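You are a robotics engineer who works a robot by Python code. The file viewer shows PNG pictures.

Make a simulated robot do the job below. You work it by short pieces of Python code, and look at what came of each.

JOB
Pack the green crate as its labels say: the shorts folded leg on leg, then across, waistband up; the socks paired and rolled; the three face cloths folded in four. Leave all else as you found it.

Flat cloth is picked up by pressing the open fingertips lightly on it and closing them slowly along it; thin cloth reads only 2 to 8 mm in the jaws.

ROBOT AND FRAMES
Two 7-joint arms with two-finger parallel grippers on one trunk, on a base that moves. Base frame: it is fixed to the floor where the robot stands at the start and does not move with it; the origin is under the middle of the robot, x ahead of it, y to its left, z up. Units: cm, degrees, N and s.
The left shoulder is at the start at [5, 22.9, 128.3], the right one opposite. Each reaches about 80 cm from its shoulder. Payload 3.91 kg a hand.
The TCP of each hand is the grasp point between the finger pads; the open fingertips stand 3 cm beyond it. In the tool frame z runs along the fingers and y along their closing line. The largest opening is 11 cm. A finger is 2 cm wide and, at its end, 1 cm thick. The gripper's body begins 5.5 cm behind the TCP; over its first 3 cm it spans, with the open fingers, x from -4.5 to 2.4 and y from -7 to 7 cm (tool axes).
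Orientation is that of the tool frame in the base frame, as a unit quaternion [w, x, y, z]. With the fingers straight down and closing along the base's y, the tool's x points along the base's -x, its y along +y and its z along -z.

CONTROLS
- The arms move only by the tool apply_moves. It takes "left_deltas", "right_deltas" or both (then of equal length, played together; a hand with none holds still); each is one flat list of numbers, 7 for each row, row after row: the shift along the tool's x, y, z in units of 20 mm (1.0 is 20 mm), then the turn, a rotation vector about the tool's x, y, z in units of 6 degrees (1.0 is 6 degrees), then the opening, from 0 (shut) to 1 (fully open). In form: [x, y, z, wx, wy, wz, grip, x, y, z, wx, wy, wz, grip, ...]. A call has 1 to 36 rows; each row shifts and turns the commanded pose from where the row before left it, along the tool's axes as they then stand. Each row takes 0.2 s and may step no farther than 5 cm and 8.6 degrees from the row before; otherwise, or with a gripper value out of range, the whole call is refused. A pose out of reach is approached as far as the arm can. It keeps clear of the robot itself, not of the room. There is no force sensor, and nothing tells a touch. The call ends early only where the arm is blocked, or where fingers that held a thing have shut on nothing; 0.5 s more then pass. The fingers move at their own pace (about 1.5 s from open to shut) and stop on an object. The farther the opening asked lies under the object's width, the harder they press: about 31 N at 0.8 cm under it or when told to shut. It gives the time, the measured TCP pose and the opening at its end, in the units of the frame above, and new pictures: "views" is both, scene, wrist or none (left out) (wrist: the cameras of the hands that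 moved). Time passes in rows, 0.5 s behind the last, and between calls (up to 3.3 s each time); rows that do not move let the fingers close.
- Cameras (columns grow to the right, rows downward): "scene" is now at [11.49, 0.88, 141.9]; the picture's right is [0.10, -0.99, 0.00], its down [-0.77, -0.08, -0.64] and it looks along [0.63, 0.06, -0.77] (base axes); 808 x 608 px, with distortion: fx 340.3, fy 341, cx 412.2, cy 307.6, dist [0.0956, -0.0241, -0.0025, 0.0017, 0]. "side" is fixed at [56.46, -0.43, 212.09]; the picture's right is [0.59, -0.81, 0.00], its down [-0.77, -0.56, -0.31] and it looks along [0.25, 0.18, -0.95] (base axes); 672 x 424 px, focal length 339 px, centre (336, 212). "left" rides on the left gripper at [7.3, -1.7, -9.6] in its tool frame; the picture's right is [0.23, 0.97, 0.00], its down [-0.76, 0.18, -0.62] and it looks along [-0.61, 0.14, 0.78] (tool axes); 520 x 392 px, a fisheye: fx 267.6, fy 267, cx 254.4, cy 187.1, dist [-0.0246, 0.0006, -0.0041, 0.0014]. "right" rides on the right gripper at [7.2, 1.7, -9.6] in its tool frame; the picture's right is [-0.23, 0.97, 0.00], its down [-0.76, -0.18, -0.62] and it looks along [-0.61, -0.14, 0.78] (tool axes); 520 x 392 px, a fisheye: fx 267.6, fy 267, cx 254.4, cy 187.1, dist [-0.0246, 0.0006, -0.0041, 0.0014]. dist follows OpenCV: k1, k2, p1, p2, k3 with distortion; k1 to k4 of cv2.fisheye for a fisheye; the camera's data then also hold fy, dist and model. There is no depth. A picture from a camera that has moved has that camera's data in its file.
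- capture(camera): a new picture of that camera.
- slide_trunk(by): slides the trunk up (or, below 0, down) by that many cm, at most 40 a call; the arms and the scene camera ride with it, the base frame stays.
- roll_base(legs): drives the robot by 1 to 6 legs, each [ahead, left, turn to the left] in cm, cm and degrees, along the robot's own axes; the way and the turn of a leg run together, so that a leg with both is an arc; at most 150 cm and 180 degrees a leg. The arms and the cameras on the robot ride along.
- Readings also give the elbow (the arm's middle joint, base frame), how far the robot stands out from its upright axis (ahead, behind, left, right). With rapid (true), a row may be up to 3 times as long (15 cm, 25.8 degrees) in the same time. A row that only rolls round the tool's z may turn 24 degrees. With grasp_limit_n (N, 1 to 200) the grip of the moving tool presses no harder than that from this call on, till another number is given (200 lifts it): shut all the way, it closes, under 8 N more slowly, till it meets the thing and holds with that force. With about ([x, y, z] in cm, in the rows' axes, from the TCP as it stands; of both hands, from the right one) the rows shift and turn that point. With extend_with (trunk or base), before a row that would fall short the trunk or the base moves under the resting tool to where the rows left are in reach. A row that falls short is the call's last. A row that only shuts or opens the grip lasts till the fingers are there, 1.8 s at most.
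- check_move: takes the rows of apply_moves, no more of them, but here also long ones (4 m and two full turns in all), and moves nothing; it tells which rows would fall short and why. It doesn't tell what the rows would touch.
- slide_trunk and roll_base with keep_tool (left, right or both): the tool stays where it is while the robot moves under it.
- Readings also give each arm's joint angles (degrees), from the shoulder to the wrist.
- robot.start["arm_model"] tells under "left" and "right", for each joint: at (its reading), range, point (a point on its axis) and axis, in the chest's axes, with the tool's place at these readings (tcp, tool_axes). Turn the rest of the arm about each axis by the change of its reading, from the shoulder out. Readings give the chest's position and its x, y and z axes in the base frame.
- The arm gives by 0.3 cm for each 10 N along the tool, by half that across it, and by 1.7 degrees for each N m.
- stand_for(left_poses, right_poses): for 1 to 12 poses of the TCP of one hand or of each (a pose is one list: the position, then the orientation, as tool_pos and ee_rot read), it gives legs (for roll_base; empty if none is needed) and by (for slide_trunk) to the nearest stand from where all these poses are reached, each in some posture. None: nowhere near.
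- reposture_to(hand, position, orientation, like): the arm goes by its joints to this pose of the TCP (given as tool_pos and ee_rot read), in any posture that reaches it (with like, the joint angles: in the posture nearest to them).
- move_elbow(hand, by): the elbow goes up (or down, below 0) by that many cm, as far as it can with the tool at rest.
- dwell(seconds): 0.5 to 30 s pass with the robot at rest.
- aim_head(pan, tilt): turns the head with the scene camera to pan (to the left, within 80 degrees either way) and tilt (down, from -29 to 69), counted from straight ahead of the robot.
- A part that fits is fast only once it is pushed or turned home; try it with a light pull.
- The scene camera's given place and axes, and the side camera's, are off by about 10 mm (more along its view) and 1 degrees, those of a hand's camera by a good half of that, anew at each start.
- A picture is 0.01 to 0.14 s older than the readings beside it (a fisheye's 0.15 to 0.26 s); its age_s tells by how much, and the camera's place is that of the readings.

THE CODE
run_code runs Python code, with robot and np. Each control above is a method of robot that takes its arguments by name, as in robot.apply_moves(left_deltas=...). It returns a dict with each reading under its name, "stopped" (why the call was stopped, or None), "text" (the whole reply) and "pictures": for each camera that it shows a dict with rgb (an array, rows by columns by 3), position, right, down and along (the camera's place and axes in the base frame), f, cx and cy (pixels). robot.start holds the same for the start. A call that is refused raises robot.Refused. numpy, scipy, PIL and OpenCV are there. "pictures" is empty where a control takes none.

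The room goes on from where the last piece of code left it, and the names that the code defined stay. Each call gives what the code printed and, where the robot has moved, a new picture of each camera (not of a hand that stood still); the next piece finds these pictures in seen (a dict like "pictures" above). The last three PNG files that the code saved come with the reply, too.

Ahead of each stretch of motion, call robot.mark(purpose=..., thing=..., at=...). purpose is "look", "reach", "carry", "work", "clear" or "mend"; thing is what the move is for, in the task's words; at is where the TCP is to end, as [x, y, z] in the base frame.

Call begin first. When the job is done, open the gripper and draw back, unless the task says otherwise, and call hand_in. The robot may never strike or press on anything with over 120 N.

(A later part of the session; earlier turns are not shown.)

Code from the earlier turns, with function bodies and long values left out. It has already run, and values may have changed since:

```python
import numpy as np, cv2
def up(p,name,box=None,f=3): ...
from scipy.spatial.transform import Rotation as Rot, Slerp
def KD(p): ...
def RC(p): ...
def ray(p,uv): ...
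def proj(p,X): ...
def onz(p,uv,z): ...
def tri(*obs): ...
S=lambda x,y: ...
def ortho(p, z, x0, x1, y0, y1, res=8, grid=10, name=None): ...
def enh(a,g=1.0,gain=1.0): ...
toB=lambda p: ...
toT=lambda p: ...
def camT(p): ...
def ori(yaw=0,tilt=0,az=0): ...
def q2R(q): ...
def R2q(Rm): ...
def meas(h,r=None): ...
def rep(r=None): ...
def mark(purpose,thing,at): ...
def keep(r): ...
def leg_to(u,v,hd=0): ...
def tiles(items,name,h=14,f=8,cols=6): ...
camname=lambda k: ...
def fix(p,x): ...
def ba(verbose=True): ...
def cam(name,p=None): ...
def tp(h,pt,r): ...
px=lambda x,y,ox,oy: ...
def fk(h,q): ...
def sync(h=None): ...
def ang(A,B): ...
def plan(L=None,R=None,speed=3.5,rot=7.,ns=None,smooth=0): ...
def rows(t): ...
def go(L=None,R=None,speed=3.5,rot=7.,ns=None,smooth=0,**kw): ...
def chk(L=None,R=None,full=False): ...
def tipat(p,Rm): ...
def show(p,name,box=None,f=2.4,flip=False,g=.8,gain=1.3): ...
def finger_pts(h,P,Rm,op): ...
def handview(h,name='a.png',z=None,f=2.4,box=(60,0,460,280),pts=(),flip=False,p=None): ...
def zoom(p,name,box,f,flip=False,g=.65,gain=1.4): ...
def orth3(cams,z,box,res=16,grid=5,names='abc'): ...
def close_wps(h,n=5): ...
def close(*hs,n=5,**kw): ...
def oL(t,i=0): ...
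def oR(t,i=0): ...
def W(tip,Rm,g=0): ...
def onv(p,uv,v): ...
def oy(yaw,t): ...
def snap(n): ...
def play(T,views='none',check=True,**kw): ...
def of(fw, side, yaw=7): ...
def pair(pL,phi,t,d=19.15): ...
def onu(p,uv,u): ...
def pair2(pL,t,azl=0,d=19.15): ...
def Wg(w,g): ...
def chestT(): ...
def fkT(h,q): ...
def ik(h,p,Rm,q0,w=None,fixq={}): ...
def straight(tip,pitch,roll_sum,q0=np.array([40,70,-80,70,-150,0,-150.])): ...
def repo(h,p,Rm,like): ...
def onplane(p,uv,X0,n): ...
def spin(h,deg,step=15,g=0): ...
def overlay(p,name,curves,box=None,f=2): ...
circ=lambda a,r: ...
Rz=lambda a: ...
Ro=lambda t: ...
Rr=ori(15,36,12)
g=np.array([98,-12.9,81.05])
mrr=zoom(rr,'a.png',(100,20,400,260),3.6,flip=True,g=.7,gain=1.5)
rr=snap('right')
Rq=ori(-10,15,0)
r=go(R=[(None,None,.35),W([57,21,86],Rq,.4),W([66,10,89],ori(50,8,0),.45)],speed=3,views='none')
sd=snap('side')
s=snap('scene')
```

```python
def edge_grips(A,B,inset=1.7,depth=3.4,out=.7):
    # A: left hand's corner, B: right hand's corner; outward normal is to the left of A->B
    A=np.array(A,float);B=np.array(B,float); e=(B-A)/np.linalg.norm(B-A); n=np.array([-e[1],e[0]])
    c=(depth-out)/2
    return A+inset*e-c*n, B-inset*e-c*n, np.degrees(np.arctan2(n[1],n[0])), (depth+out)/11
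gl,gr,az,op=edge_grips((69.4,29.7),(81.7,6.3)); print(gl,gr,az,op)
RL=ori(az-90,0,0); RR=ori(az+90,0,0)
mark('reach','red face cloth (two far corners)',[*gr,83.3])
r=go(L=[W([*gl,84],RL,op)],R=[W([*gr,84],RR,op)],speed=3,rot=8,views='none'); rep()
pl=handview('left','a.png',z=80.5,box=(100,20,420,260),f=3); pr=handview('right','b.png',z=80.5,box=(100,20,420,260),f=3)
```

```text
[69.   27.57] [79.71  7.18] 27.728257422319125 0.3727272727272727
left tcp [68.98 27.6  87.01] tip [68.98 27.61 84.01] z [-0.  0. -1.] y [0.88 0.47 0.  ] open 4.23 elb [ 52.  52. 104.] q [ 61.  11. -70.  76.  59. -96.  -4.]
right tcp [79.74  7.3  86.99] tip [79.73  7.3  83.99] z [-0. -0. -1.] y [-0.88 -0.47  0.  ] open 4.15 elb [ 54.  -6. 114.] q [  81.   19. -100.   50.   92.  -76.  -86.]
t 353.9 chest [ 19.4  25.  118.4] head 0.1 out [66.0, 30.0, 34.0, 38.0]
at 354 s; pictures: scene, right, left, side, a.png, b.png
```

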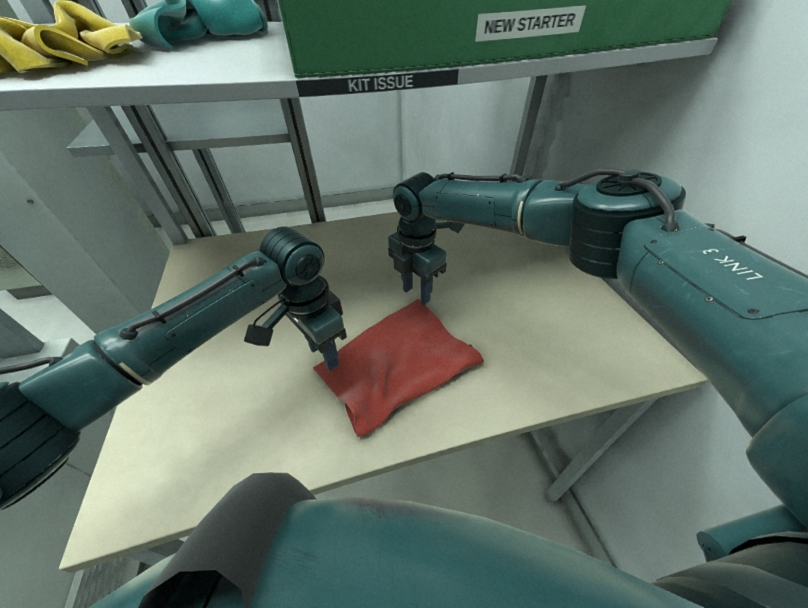

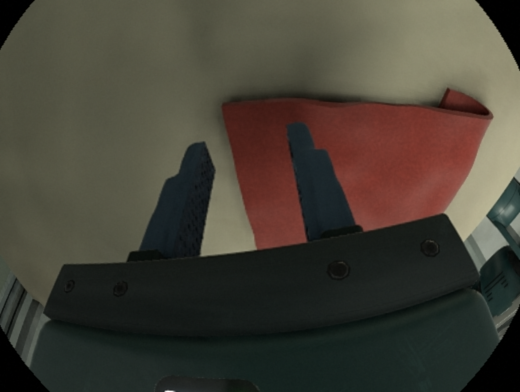

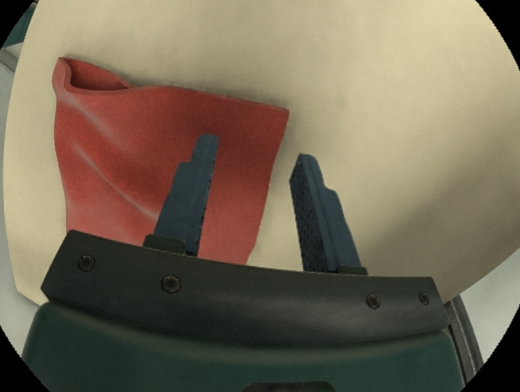

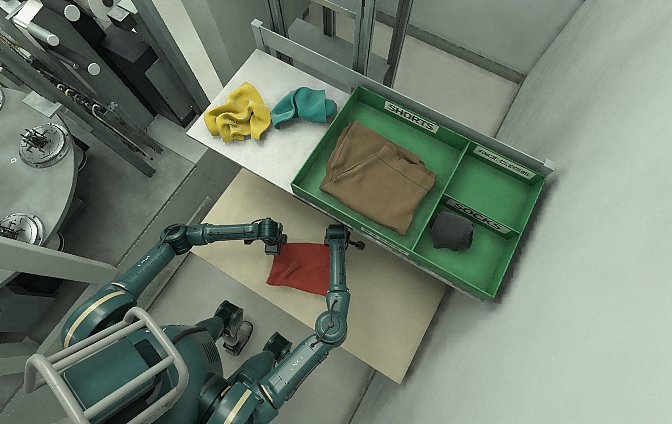

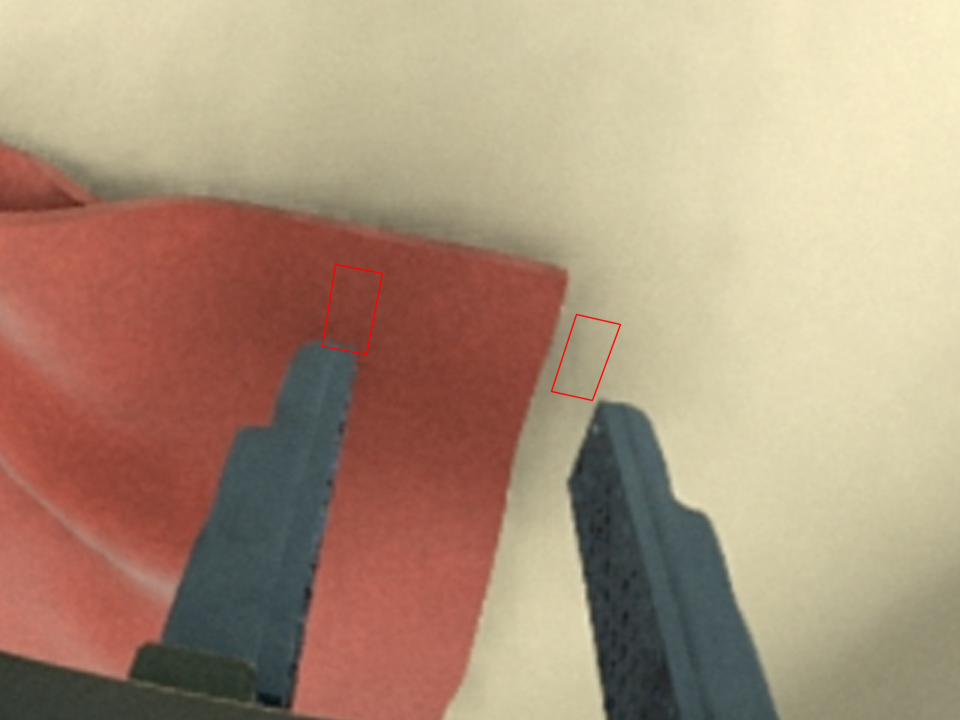

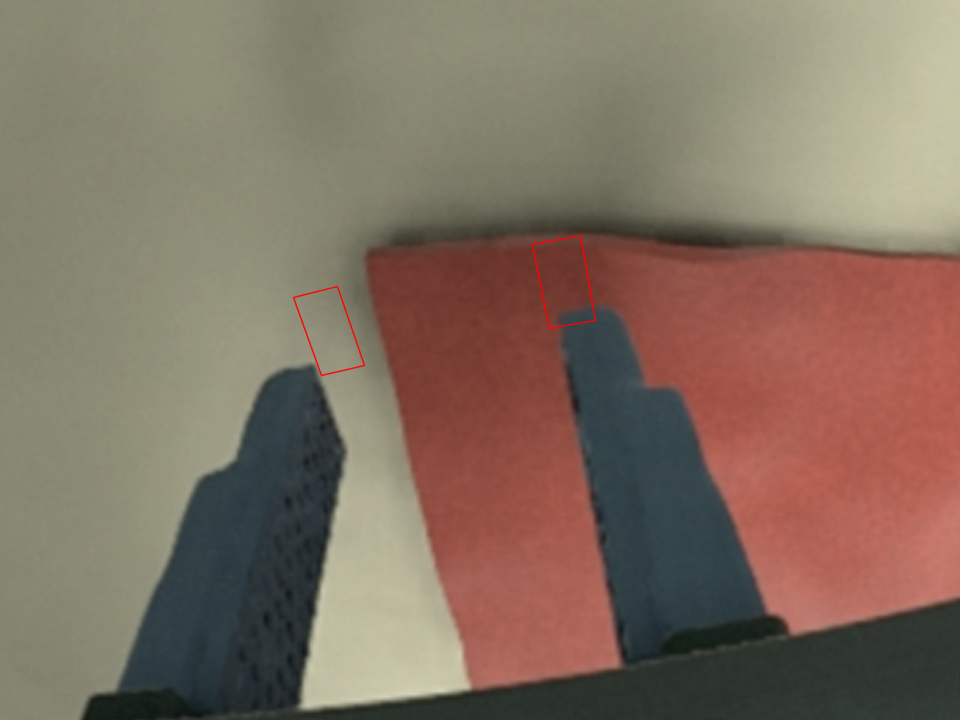

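```python
nn=np.array([np.cos(np.radians(az)),np.sin(np.radians(az))]); ee=np.array([nn[1],-nn[0]])
gl=gl+.3*nn; gr=gr-.6*ee
def pinch(L=None,R=None,z=80.25):
    a={}
    for k,w in(('L',L),('R',R)):
        if w is not None: a[k]=[W([*w[0],z+1.2],w[1],w[2]),W([*w[0],z],w[1],w[2]),(None,None,w[2]*.45),(None,None,0)]
    r=go(**a,speed=[2,1.2,1,1],views='none'); rep(); return r
r=pinch((gl,RL,op),(gr,RR,op))
span=np.linalg.norm(gl-gr); print(span)
def pair(c,z,az=0,span=22.7,t=0,g=0,lean=0):
    n=np.array([np.cos(np.radians(az)),np.sin(np.radians(az))]); e=np.array([n[1],-n[0]]); c=np.array(c,float)
    Rt=Rot.from_euler('z',az,degrees=True).as_matrix()@Rot.from_euler('y',-t,degrees=True).as_matrix()
    return W([*(c-e*span/2),z],Rt@ori(-90,lean,-90),g),W([*(c+e*span/2),z],Rt@ori(90,lean,90),g)
def go2(ws,**kw): return go(L=[w[0] for w in ws],R=[w[1] for w in ws],views='none',**kw)
if min(r['left_opening'],r['right_opening'])>.2:
    mark('work','red face cloth (lift it open)',[70,18,112])
    c0=(gl+gr)/2
    r=go2([pair(c0+[-2,0],85,az-3,span),pair((69,18.5),95,12,span),pair((70,19.5),108,0,span)],speed=[2,3,3],smooth=1); rep()
s=snap('scene'); show(s,'a.png',(220,100,600,480),2.6); show(snap('left'),'b.png',f=2)
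```

```text
left tcp [69.14 27.6  83.6 ] tip [69.16 27.59 80.6 ] z [ 0.   -0.01 -1.  ] y [0.89 0.46 0.  ] open 0.43 elb [ 51.  52. 103.] q [ 58.  10. -71.  72.  57. -91.  -6.]
right tcp [79.43  7.65 83.6 ] tip [79.41  7.66 80.6 ] z [-0.  0. -1.] y [-0.88 -0.47  0.  ] open 0.46 elb [ 54.  -5. 112.] q [ 78.  17. -99.  46.  90. -73. -88.]
t 357.0 chest [ 19.4  24.9 118.4] head 0.1 out [66.0, 30.0, 33.0, 37.0]
22.437776855994926
left tcp [ 70.03  30.73 111.01] tip [ 70.02  30.73 108.01] z [-0.  0. -1.] y [ 1.  0. -0.] open 0.43 elb [ 54.  55. 123.] q [  98.   17.  -80.   78.   95. -104.  -29.]
right tcp [ 70.11   8.29 110.99] tip [ 70.1    8.27 107.99] z [-0.   -0.01 -1.  ] y [-1. -0.  0.] open 0.46 elb [ 50. -14. 126.] q [107.  34. -94.  85. 104. -97. -39.]
t 359.9 chest [ 19.5  24.9 118.4] head 0.1 out [56.0, 30.0, 37.0, 45.0]
at 361 s; pictures: scene, right, left, side, a.png, b.png
```

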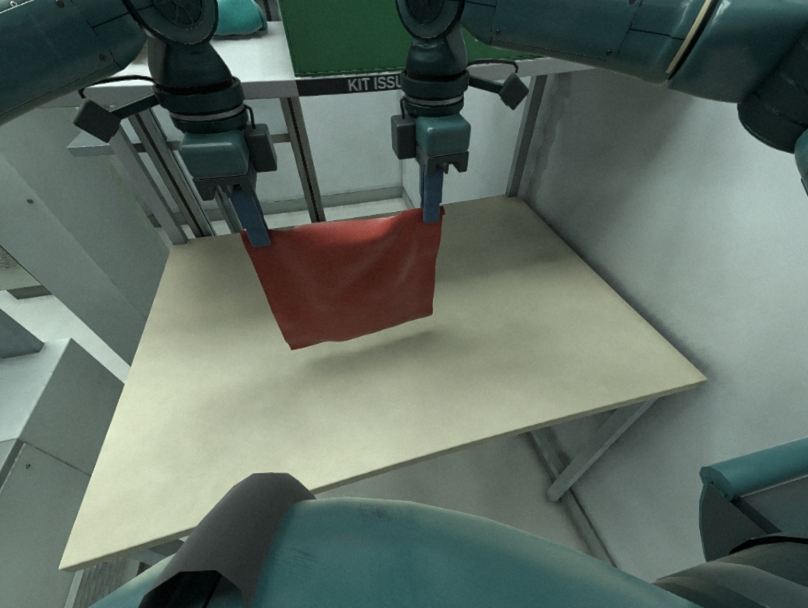

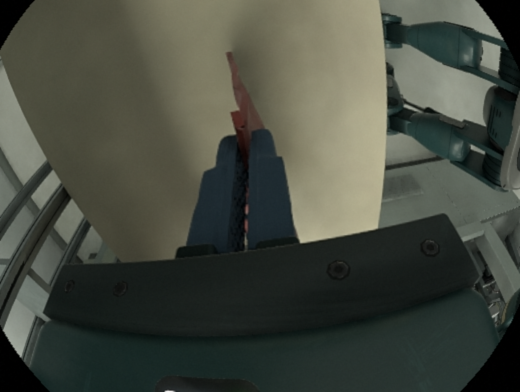

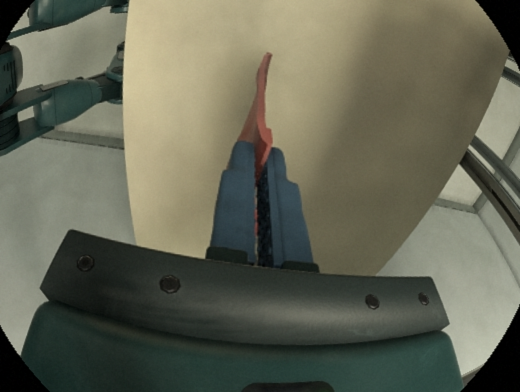

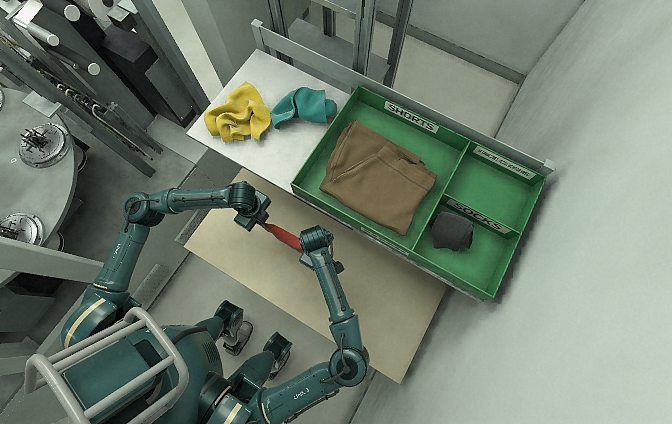

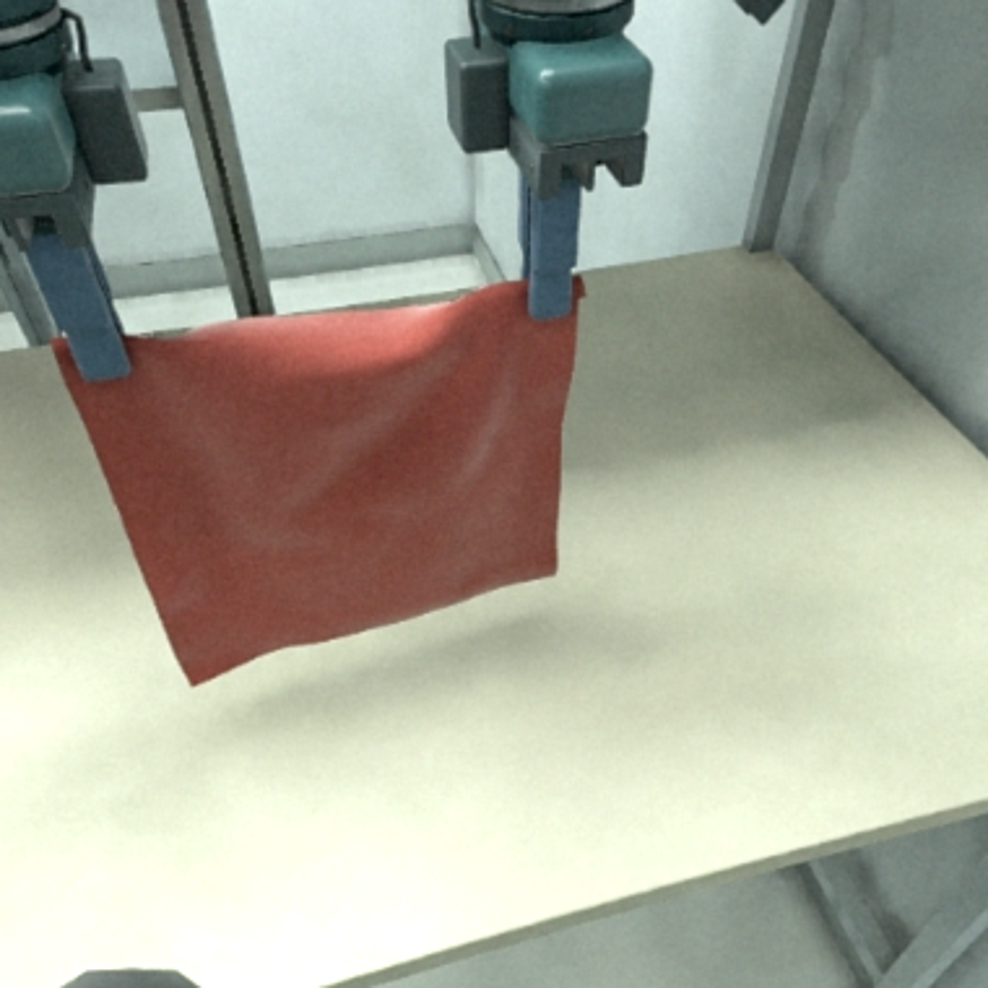

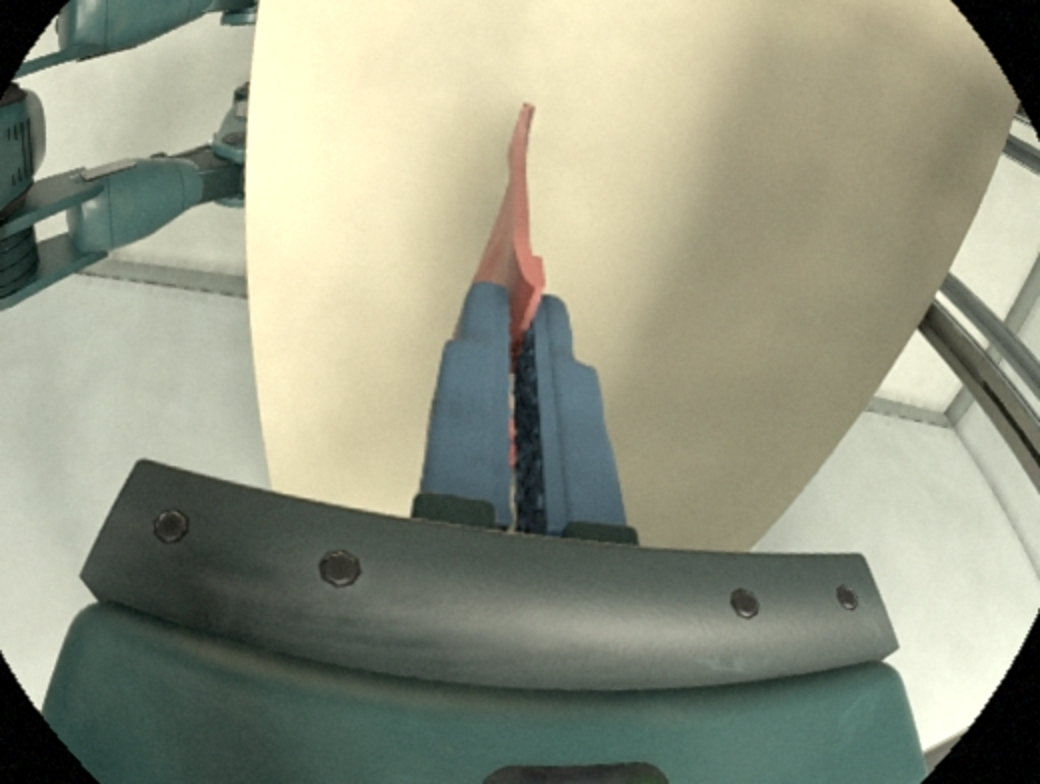

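```python
print(onu(s,(220+193/2.6,100+686/2.6),70.3),onu(s,(220+556/2.6,100+574/2.6),70.3))
mark('work','red face cloth (first fold)',[59,19.5,94])
vc=19.5
r=go2([pair((71.5,vc),104,0,span),pair((66.5,vc),99.5,0,span),pair((59,vc),91.5,0,span)],speed=[2,1.8,2],smooth=1); rep()
def look(box=(50,85,0,40),z=80.6,cams=('left','right','side'),res=24):
    cs=[snap(c) for c in cams]; orth3(cs,z,box,res=res,names='abc'); return cs
cs=look()
```

```text
[70.3  32.81 81.56] [70.3   6.49 85.36]
left tcp [58.97 30.74 94.51] tip [58.95 30.75 91.51] z [-0.01  0.   -1.  ] y [ 1.   -0.   -0.01] open 0.43 elb [ 53.  60. 114.] q [ 81.  27. -88. 108.  82. -90.  -9.]
right tcp [59.07  8.25 94.53] tip [59.05  8.24 91.53] z [-0. -0. -1.] y [-1. -0.  0.] open 0.46 elb [ 47. -19. 119.] q [  93.   46. -102.  116.   87.  -80.  -20.]
t 363.7 chest [ 19.5  24.9 118.3] head 0.1 out [46.0, 30.0, 40.0, 50.0]
at 364 s; pictures: scene, right, left, side, a.png, b.png, c.png
```

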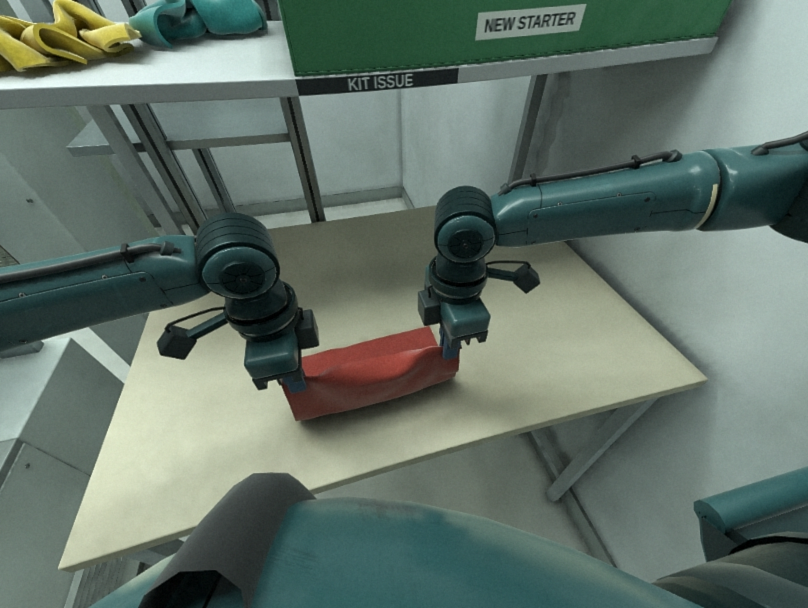

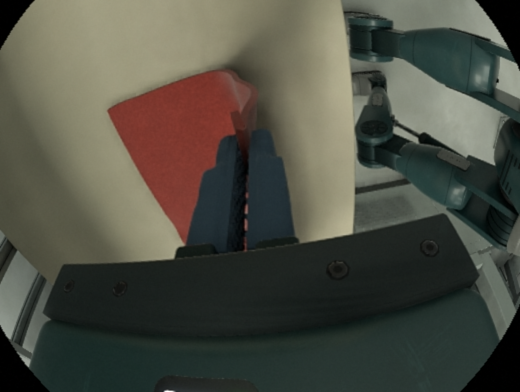

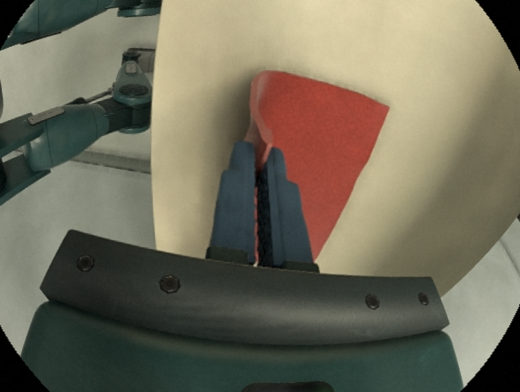

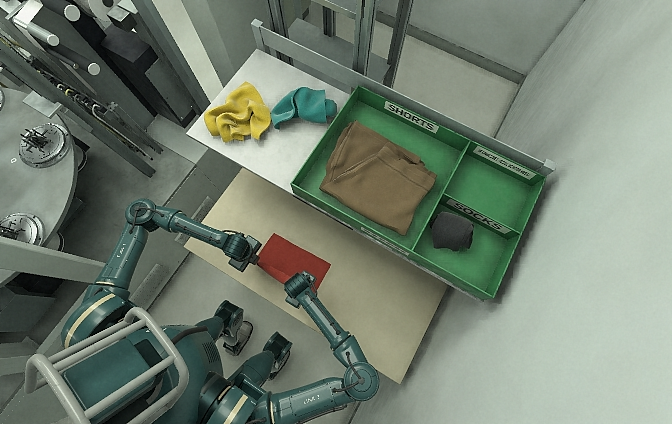

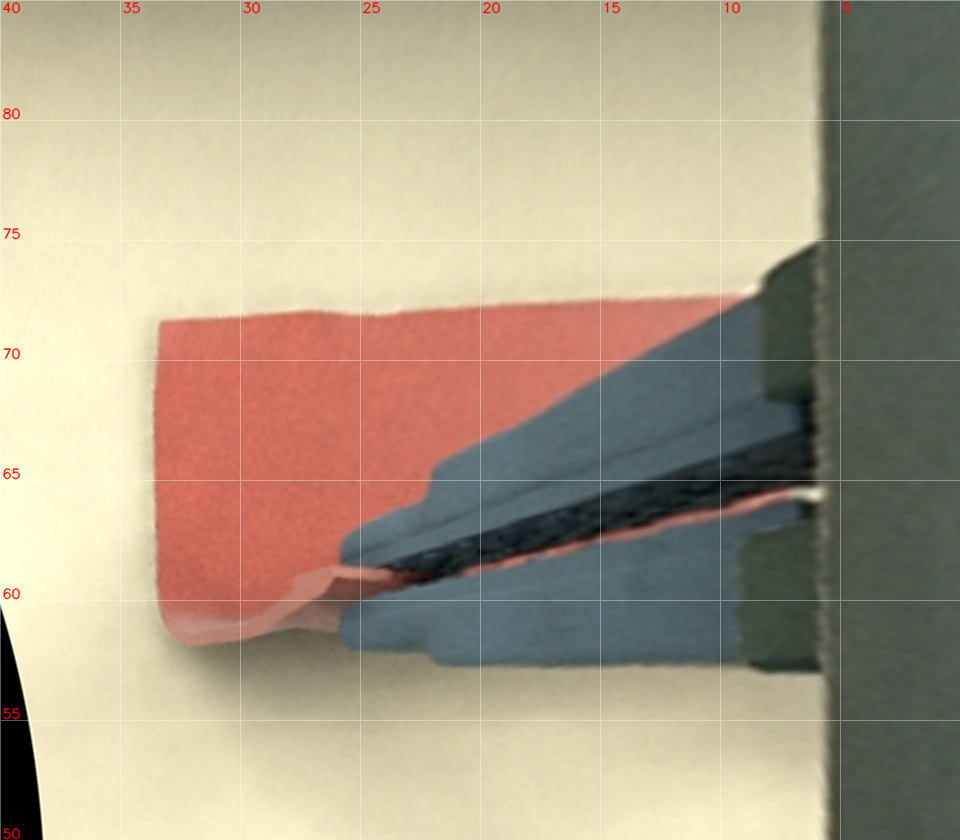

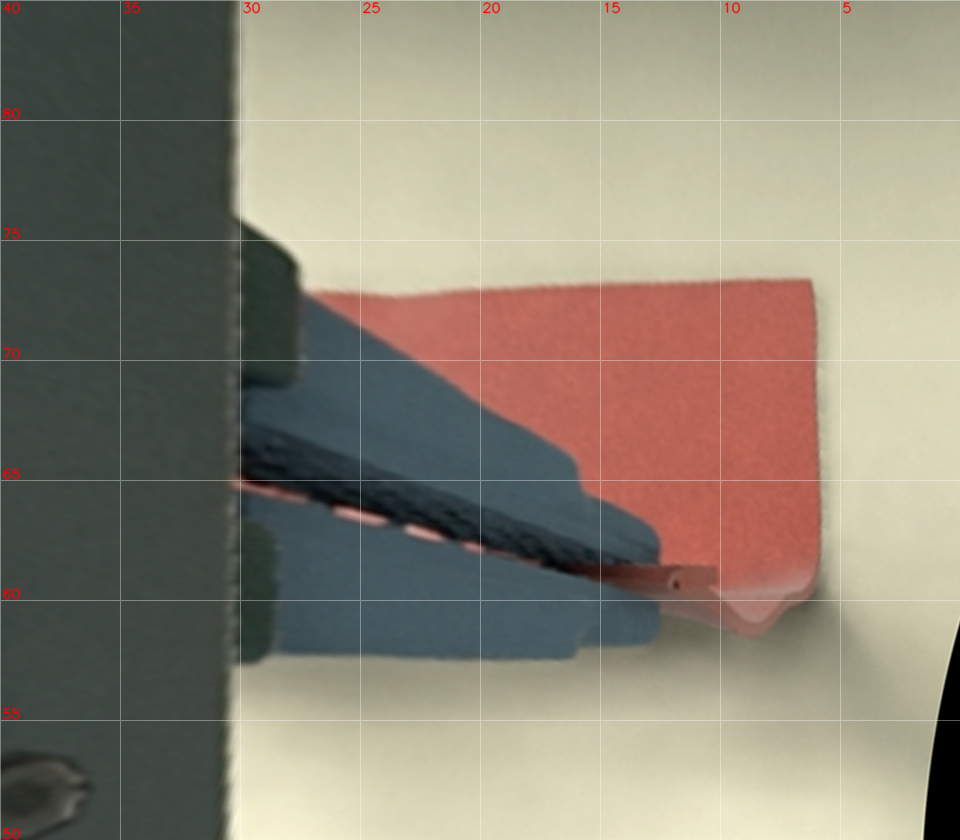

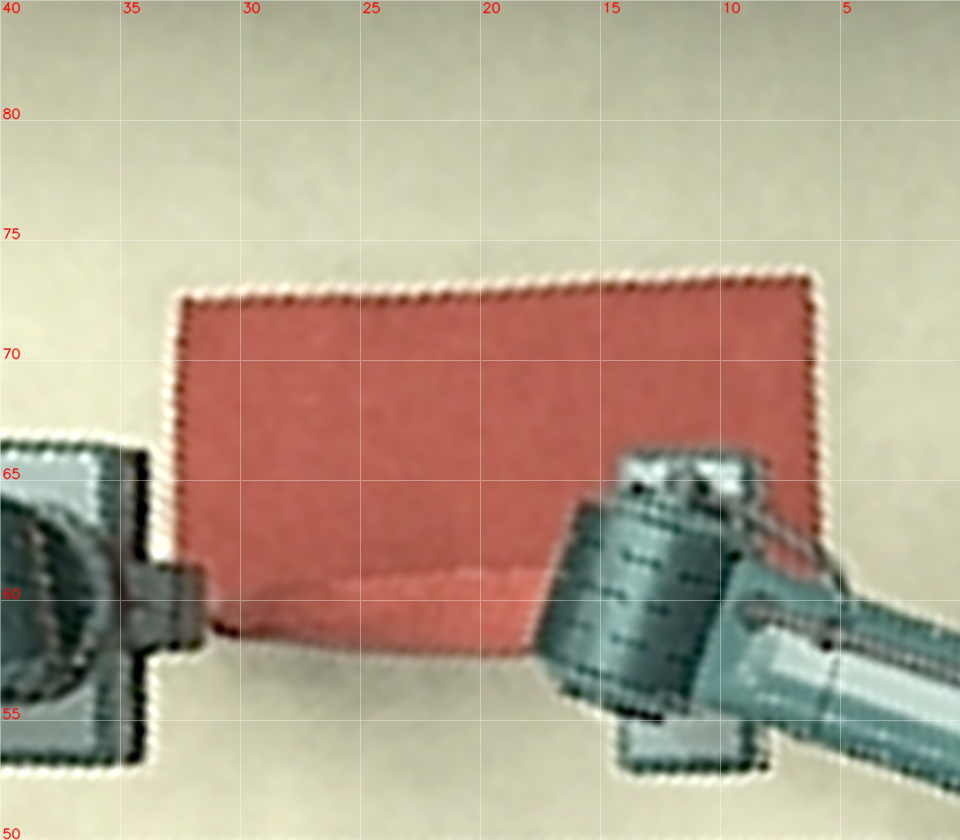

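```python
mark('work','red face cloth (first fold)',[70.2,19.6,85])
r=go2([pair((63.5,vc),90,1,span),pair((68,vc+.1),86.5,2.5,span),pair((70.1,vc+.1),82.2,3.2,span)],speed=[1.8,1.6,1.4],smooth=1); rep()
cs=look()
```

```text
left tcp [69.4  30.86 85.2 ] tip [69.41 30.86 82.2 ] z [ 0. -0. -1.] y [1.   0.06 0.  ] open 0.43 elb [ 53.  56. 110.] q [ 74.  18. -92.  77.  77. -80. -26.]
right tcp [70.79  8.36 85.15] tip [70.8   8.36 82.15] z [ 0. -0. -1.] y [-1.   -0.06 -0.  ] open 0.46 elb [ 52. -13. 114.] q [  83.   32. -105.   82.   86.  -70.  -41.]
t 366.8 chest [ 19.5  24.9 118.3] head 0.1 out [57.0, 30.0, 36.0, 44.0]
at 367 s; pictures: scene, right, left, side, a.png, b.png, c.png
```

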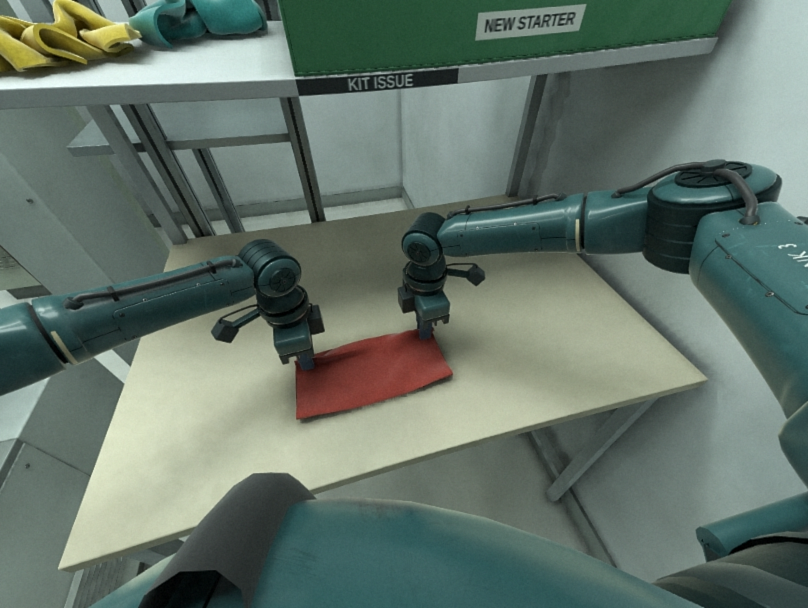

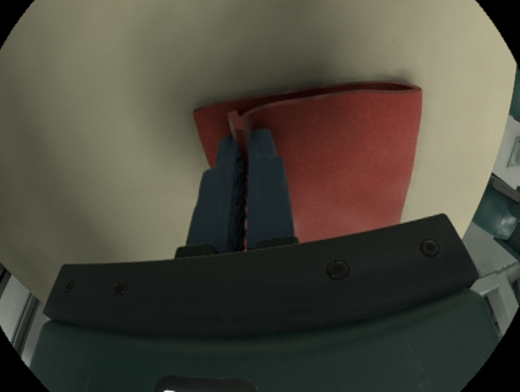

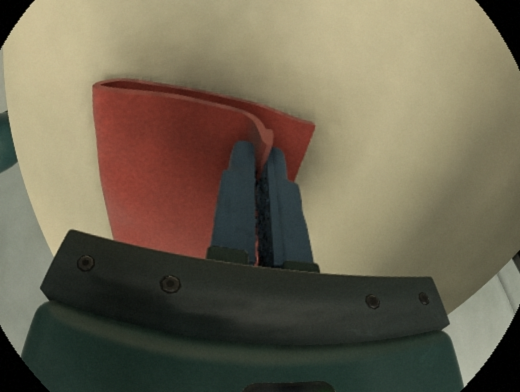

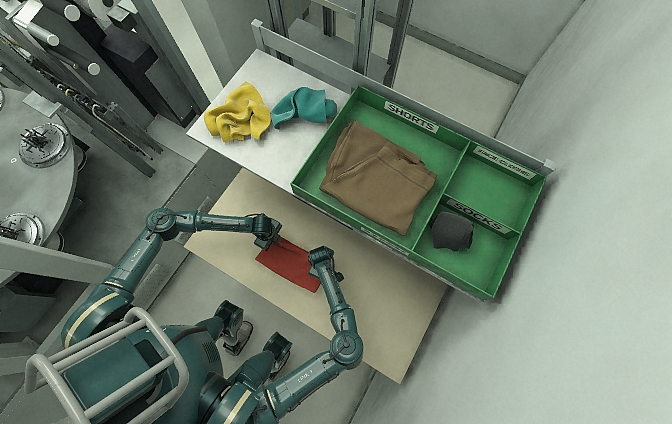

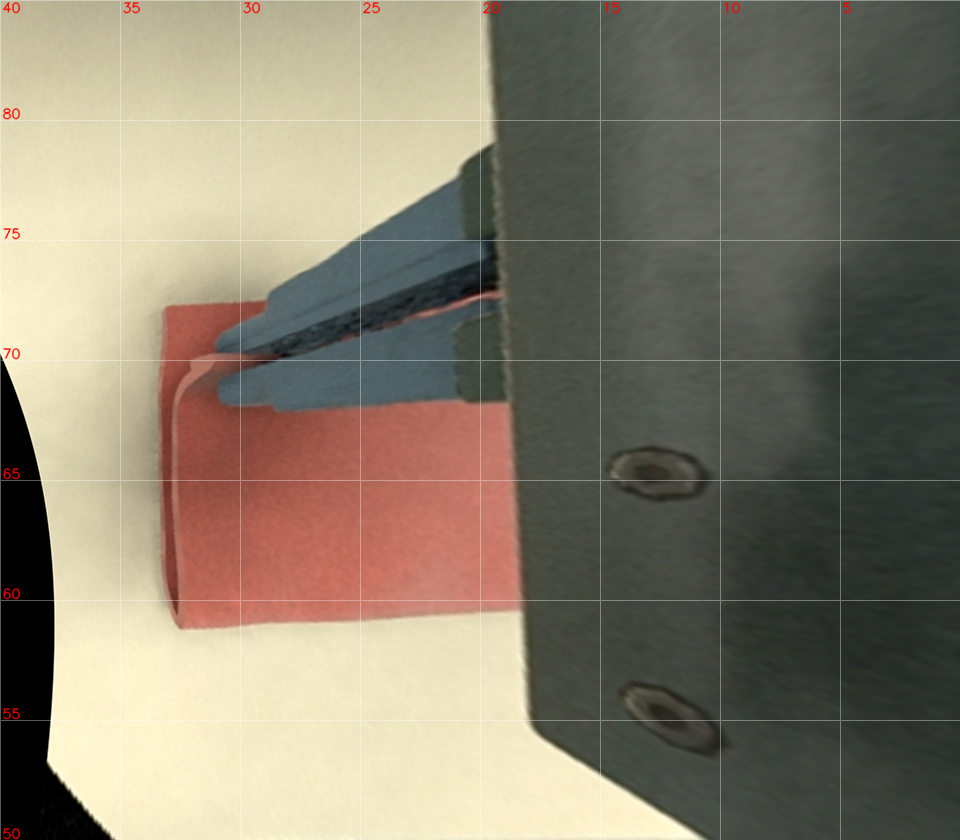

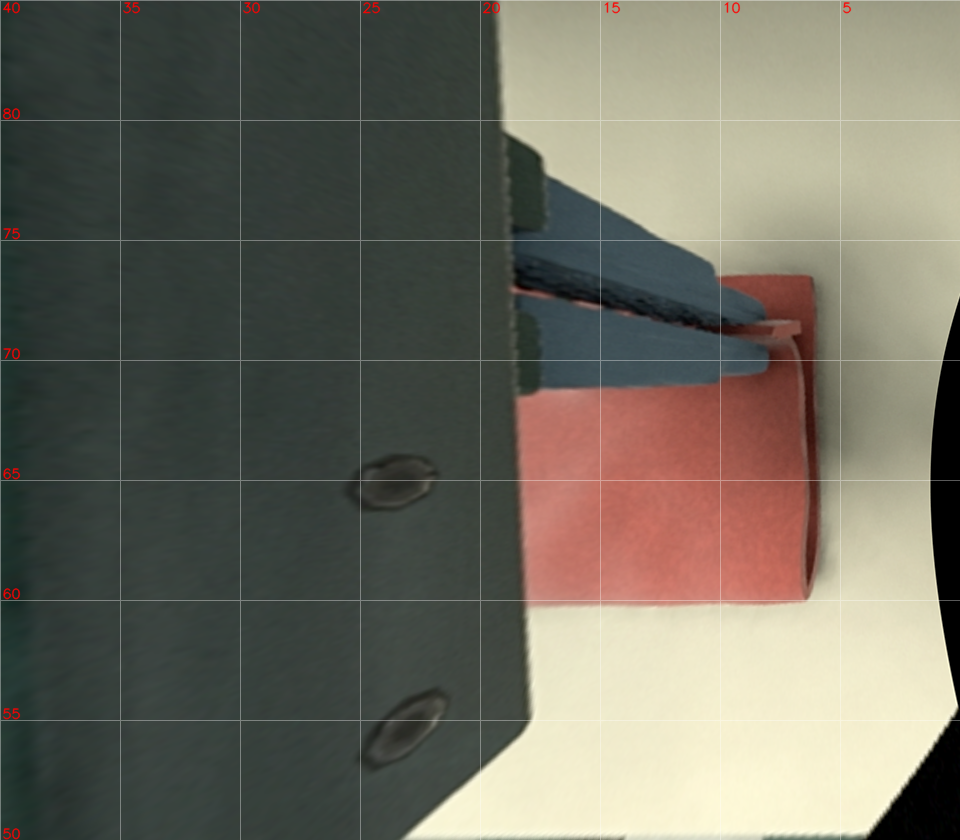

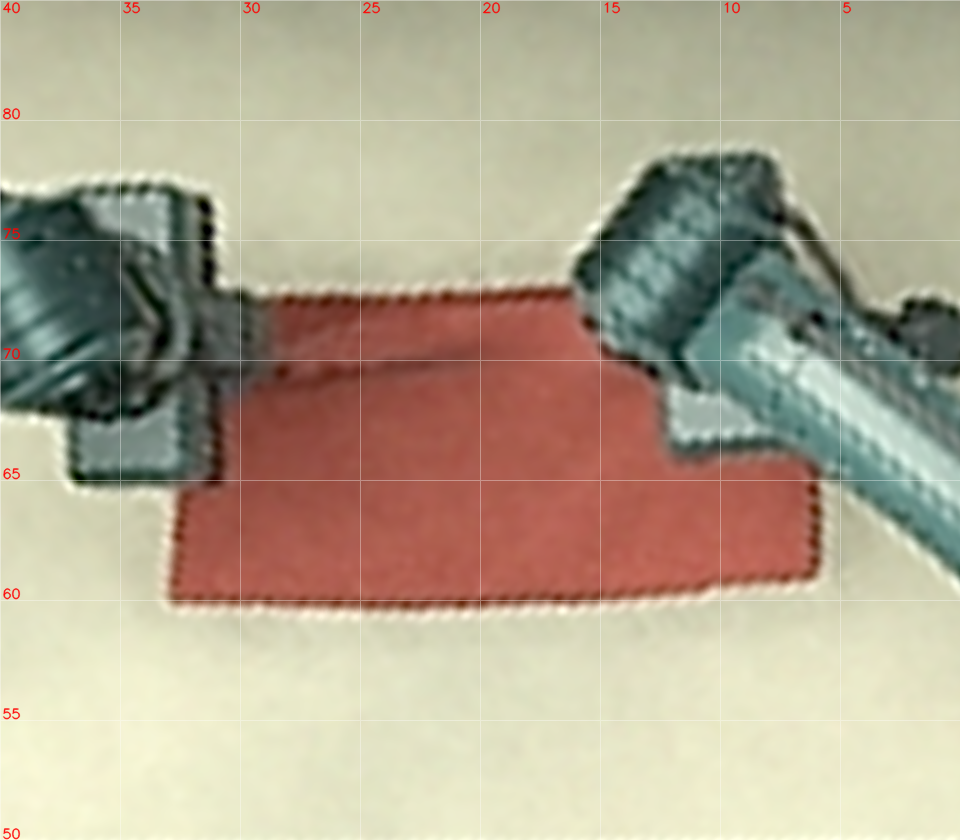

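```python
mark('clear','red face cloth',[72,19.6,92])
r=go2([pair((71.2,vc+.1),82.2,3.2,span,g=.28),pair((73,vc+.1),83,3.2,span,g=.35),pair((72,vc+.1),89,3.2,span+3,g=.45)],speed=[.4,.9,2.5]); rep()
cs=look(cams=('left','right','scene'))
```

```text
left tcp [71.31 32.34 92.07] tip [71.31 32.33 89.07] z [ 0. -0. -1.] y [1.   0.06 0.  ] open 4.99 elb [ 54.  57. 114.] q [ 81.  20. -89.  78.  82. -86. -29.]
right tcp [72.8   6.91 91.98] tip [72.81  6.91 88.98] z [ 0. -0. -1.] y [-1.   -0.06 -0.  ] open 4.93 elb [ 52. -13. 118.] q [  89.   33. -102.   81.   92.  -77.  -46.]
t 369.1 chest [ 19.4  24.9 118.3] head 0.1 out [59.0, 30.0, 38.0, 45.0]
at 369 s; pictures: scene, right, left, side, a.png, b.png, c.png
```

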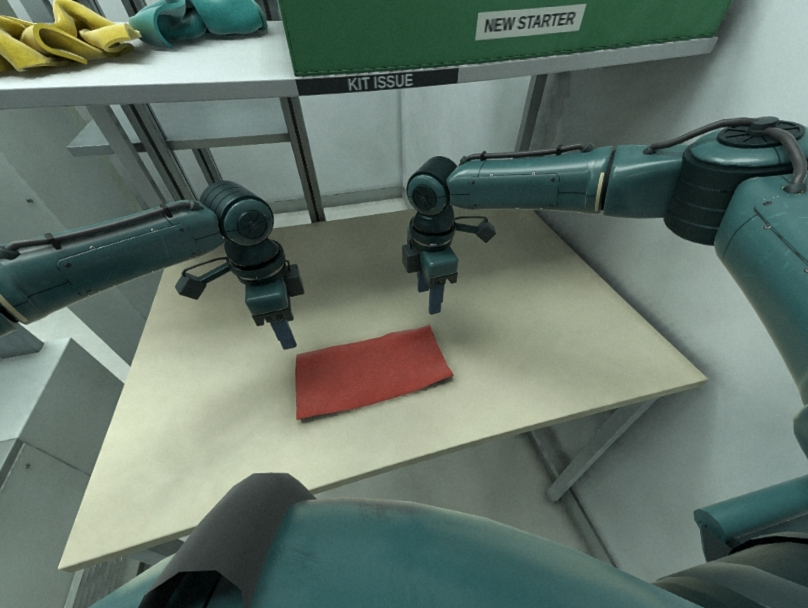

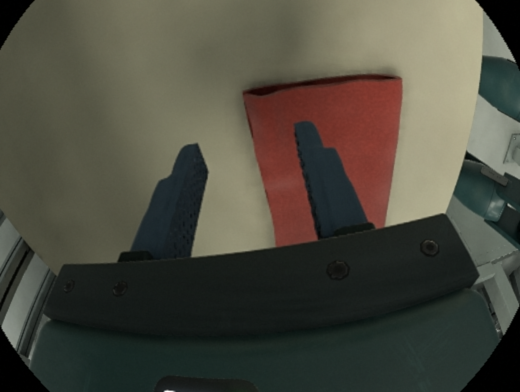

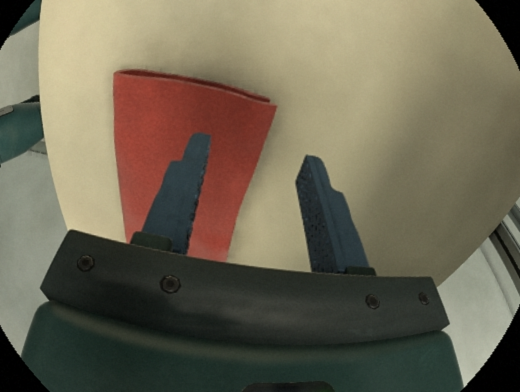

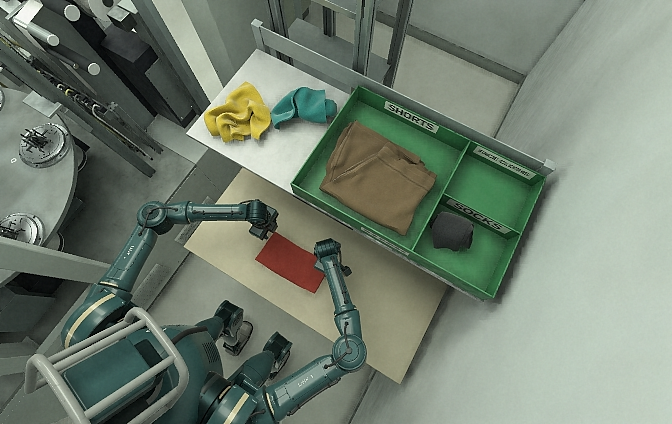

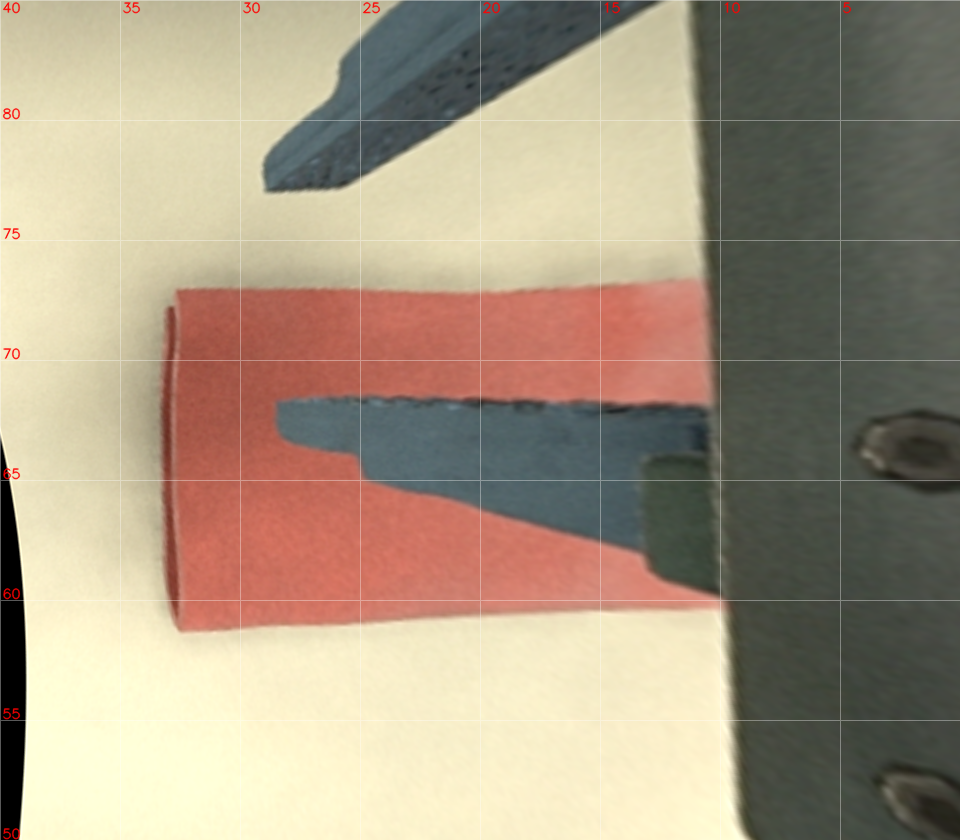

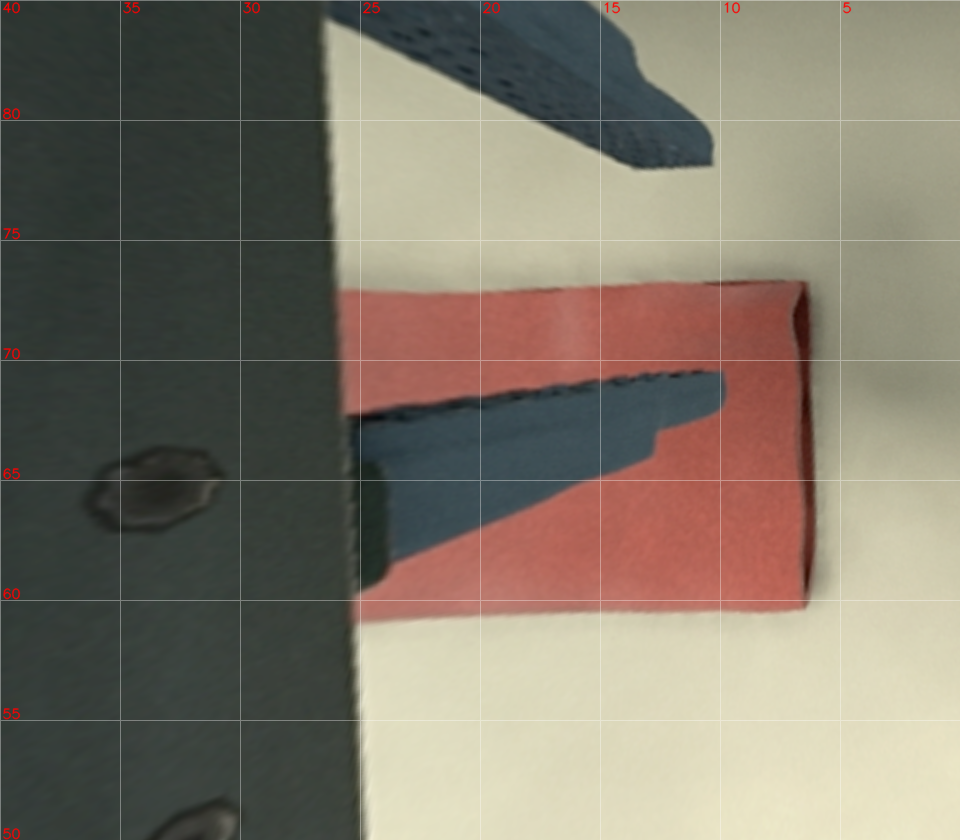

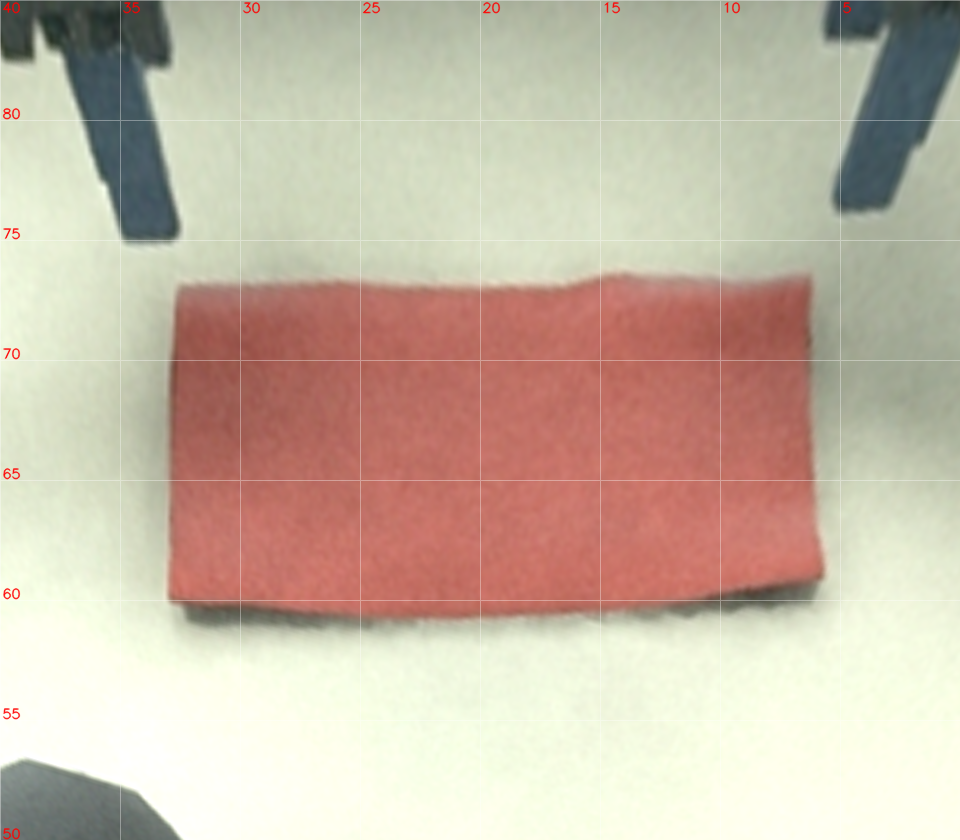

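```python
Rp=ori(1.5,0,0); cp=np.array([66.2,19.3])
mark('reach','red face cloth (middle of the strip)',[*cp,83.4])
r=go(L=[W([66,42,100],oy(-80,10),.45),W([63,45,116],oy(-70,25),.45)],R=[W([69,13,89],ori(45,0,0),.45),W([*cp,84.5],Rp,.45)],speed=3.5,rot=8.4,views='none'); rep()
pr=handview('right','a.png',z=80.9,box=(40,0,480,280),f=2.4); orth3([pr],80.9,(50,85,0,40),res=24,names='b')
```

```text
left tcp [ 61.71  45.07 118.79] tip [ 62.98  45.08 116.07] z [ 0.42  0.   -0.91] y [0.85 0.34 0.4 ] open 4.99 elb [ 44.  71. 125.] q [ 106.   52.  -72.  119.   90. -102.   -4.]
right tcp [66.27 19.26 87.54] tip [66.26 19.24 84.54] z [-0.   -0.01 -1.  ] y [-0.03  1.   -0.01] open 4.93 elb [ 54.  -7. 115.] q [  85.   20. -104.   88.   86.  -74.   68.]
t 372.0 chest [ 19.5  24.9 118.3] head 0.1 out [51.0, 30.0, 52.0, 38.0]
at 372 s; pictures: scene, right, left, side, a.png, b.png
```

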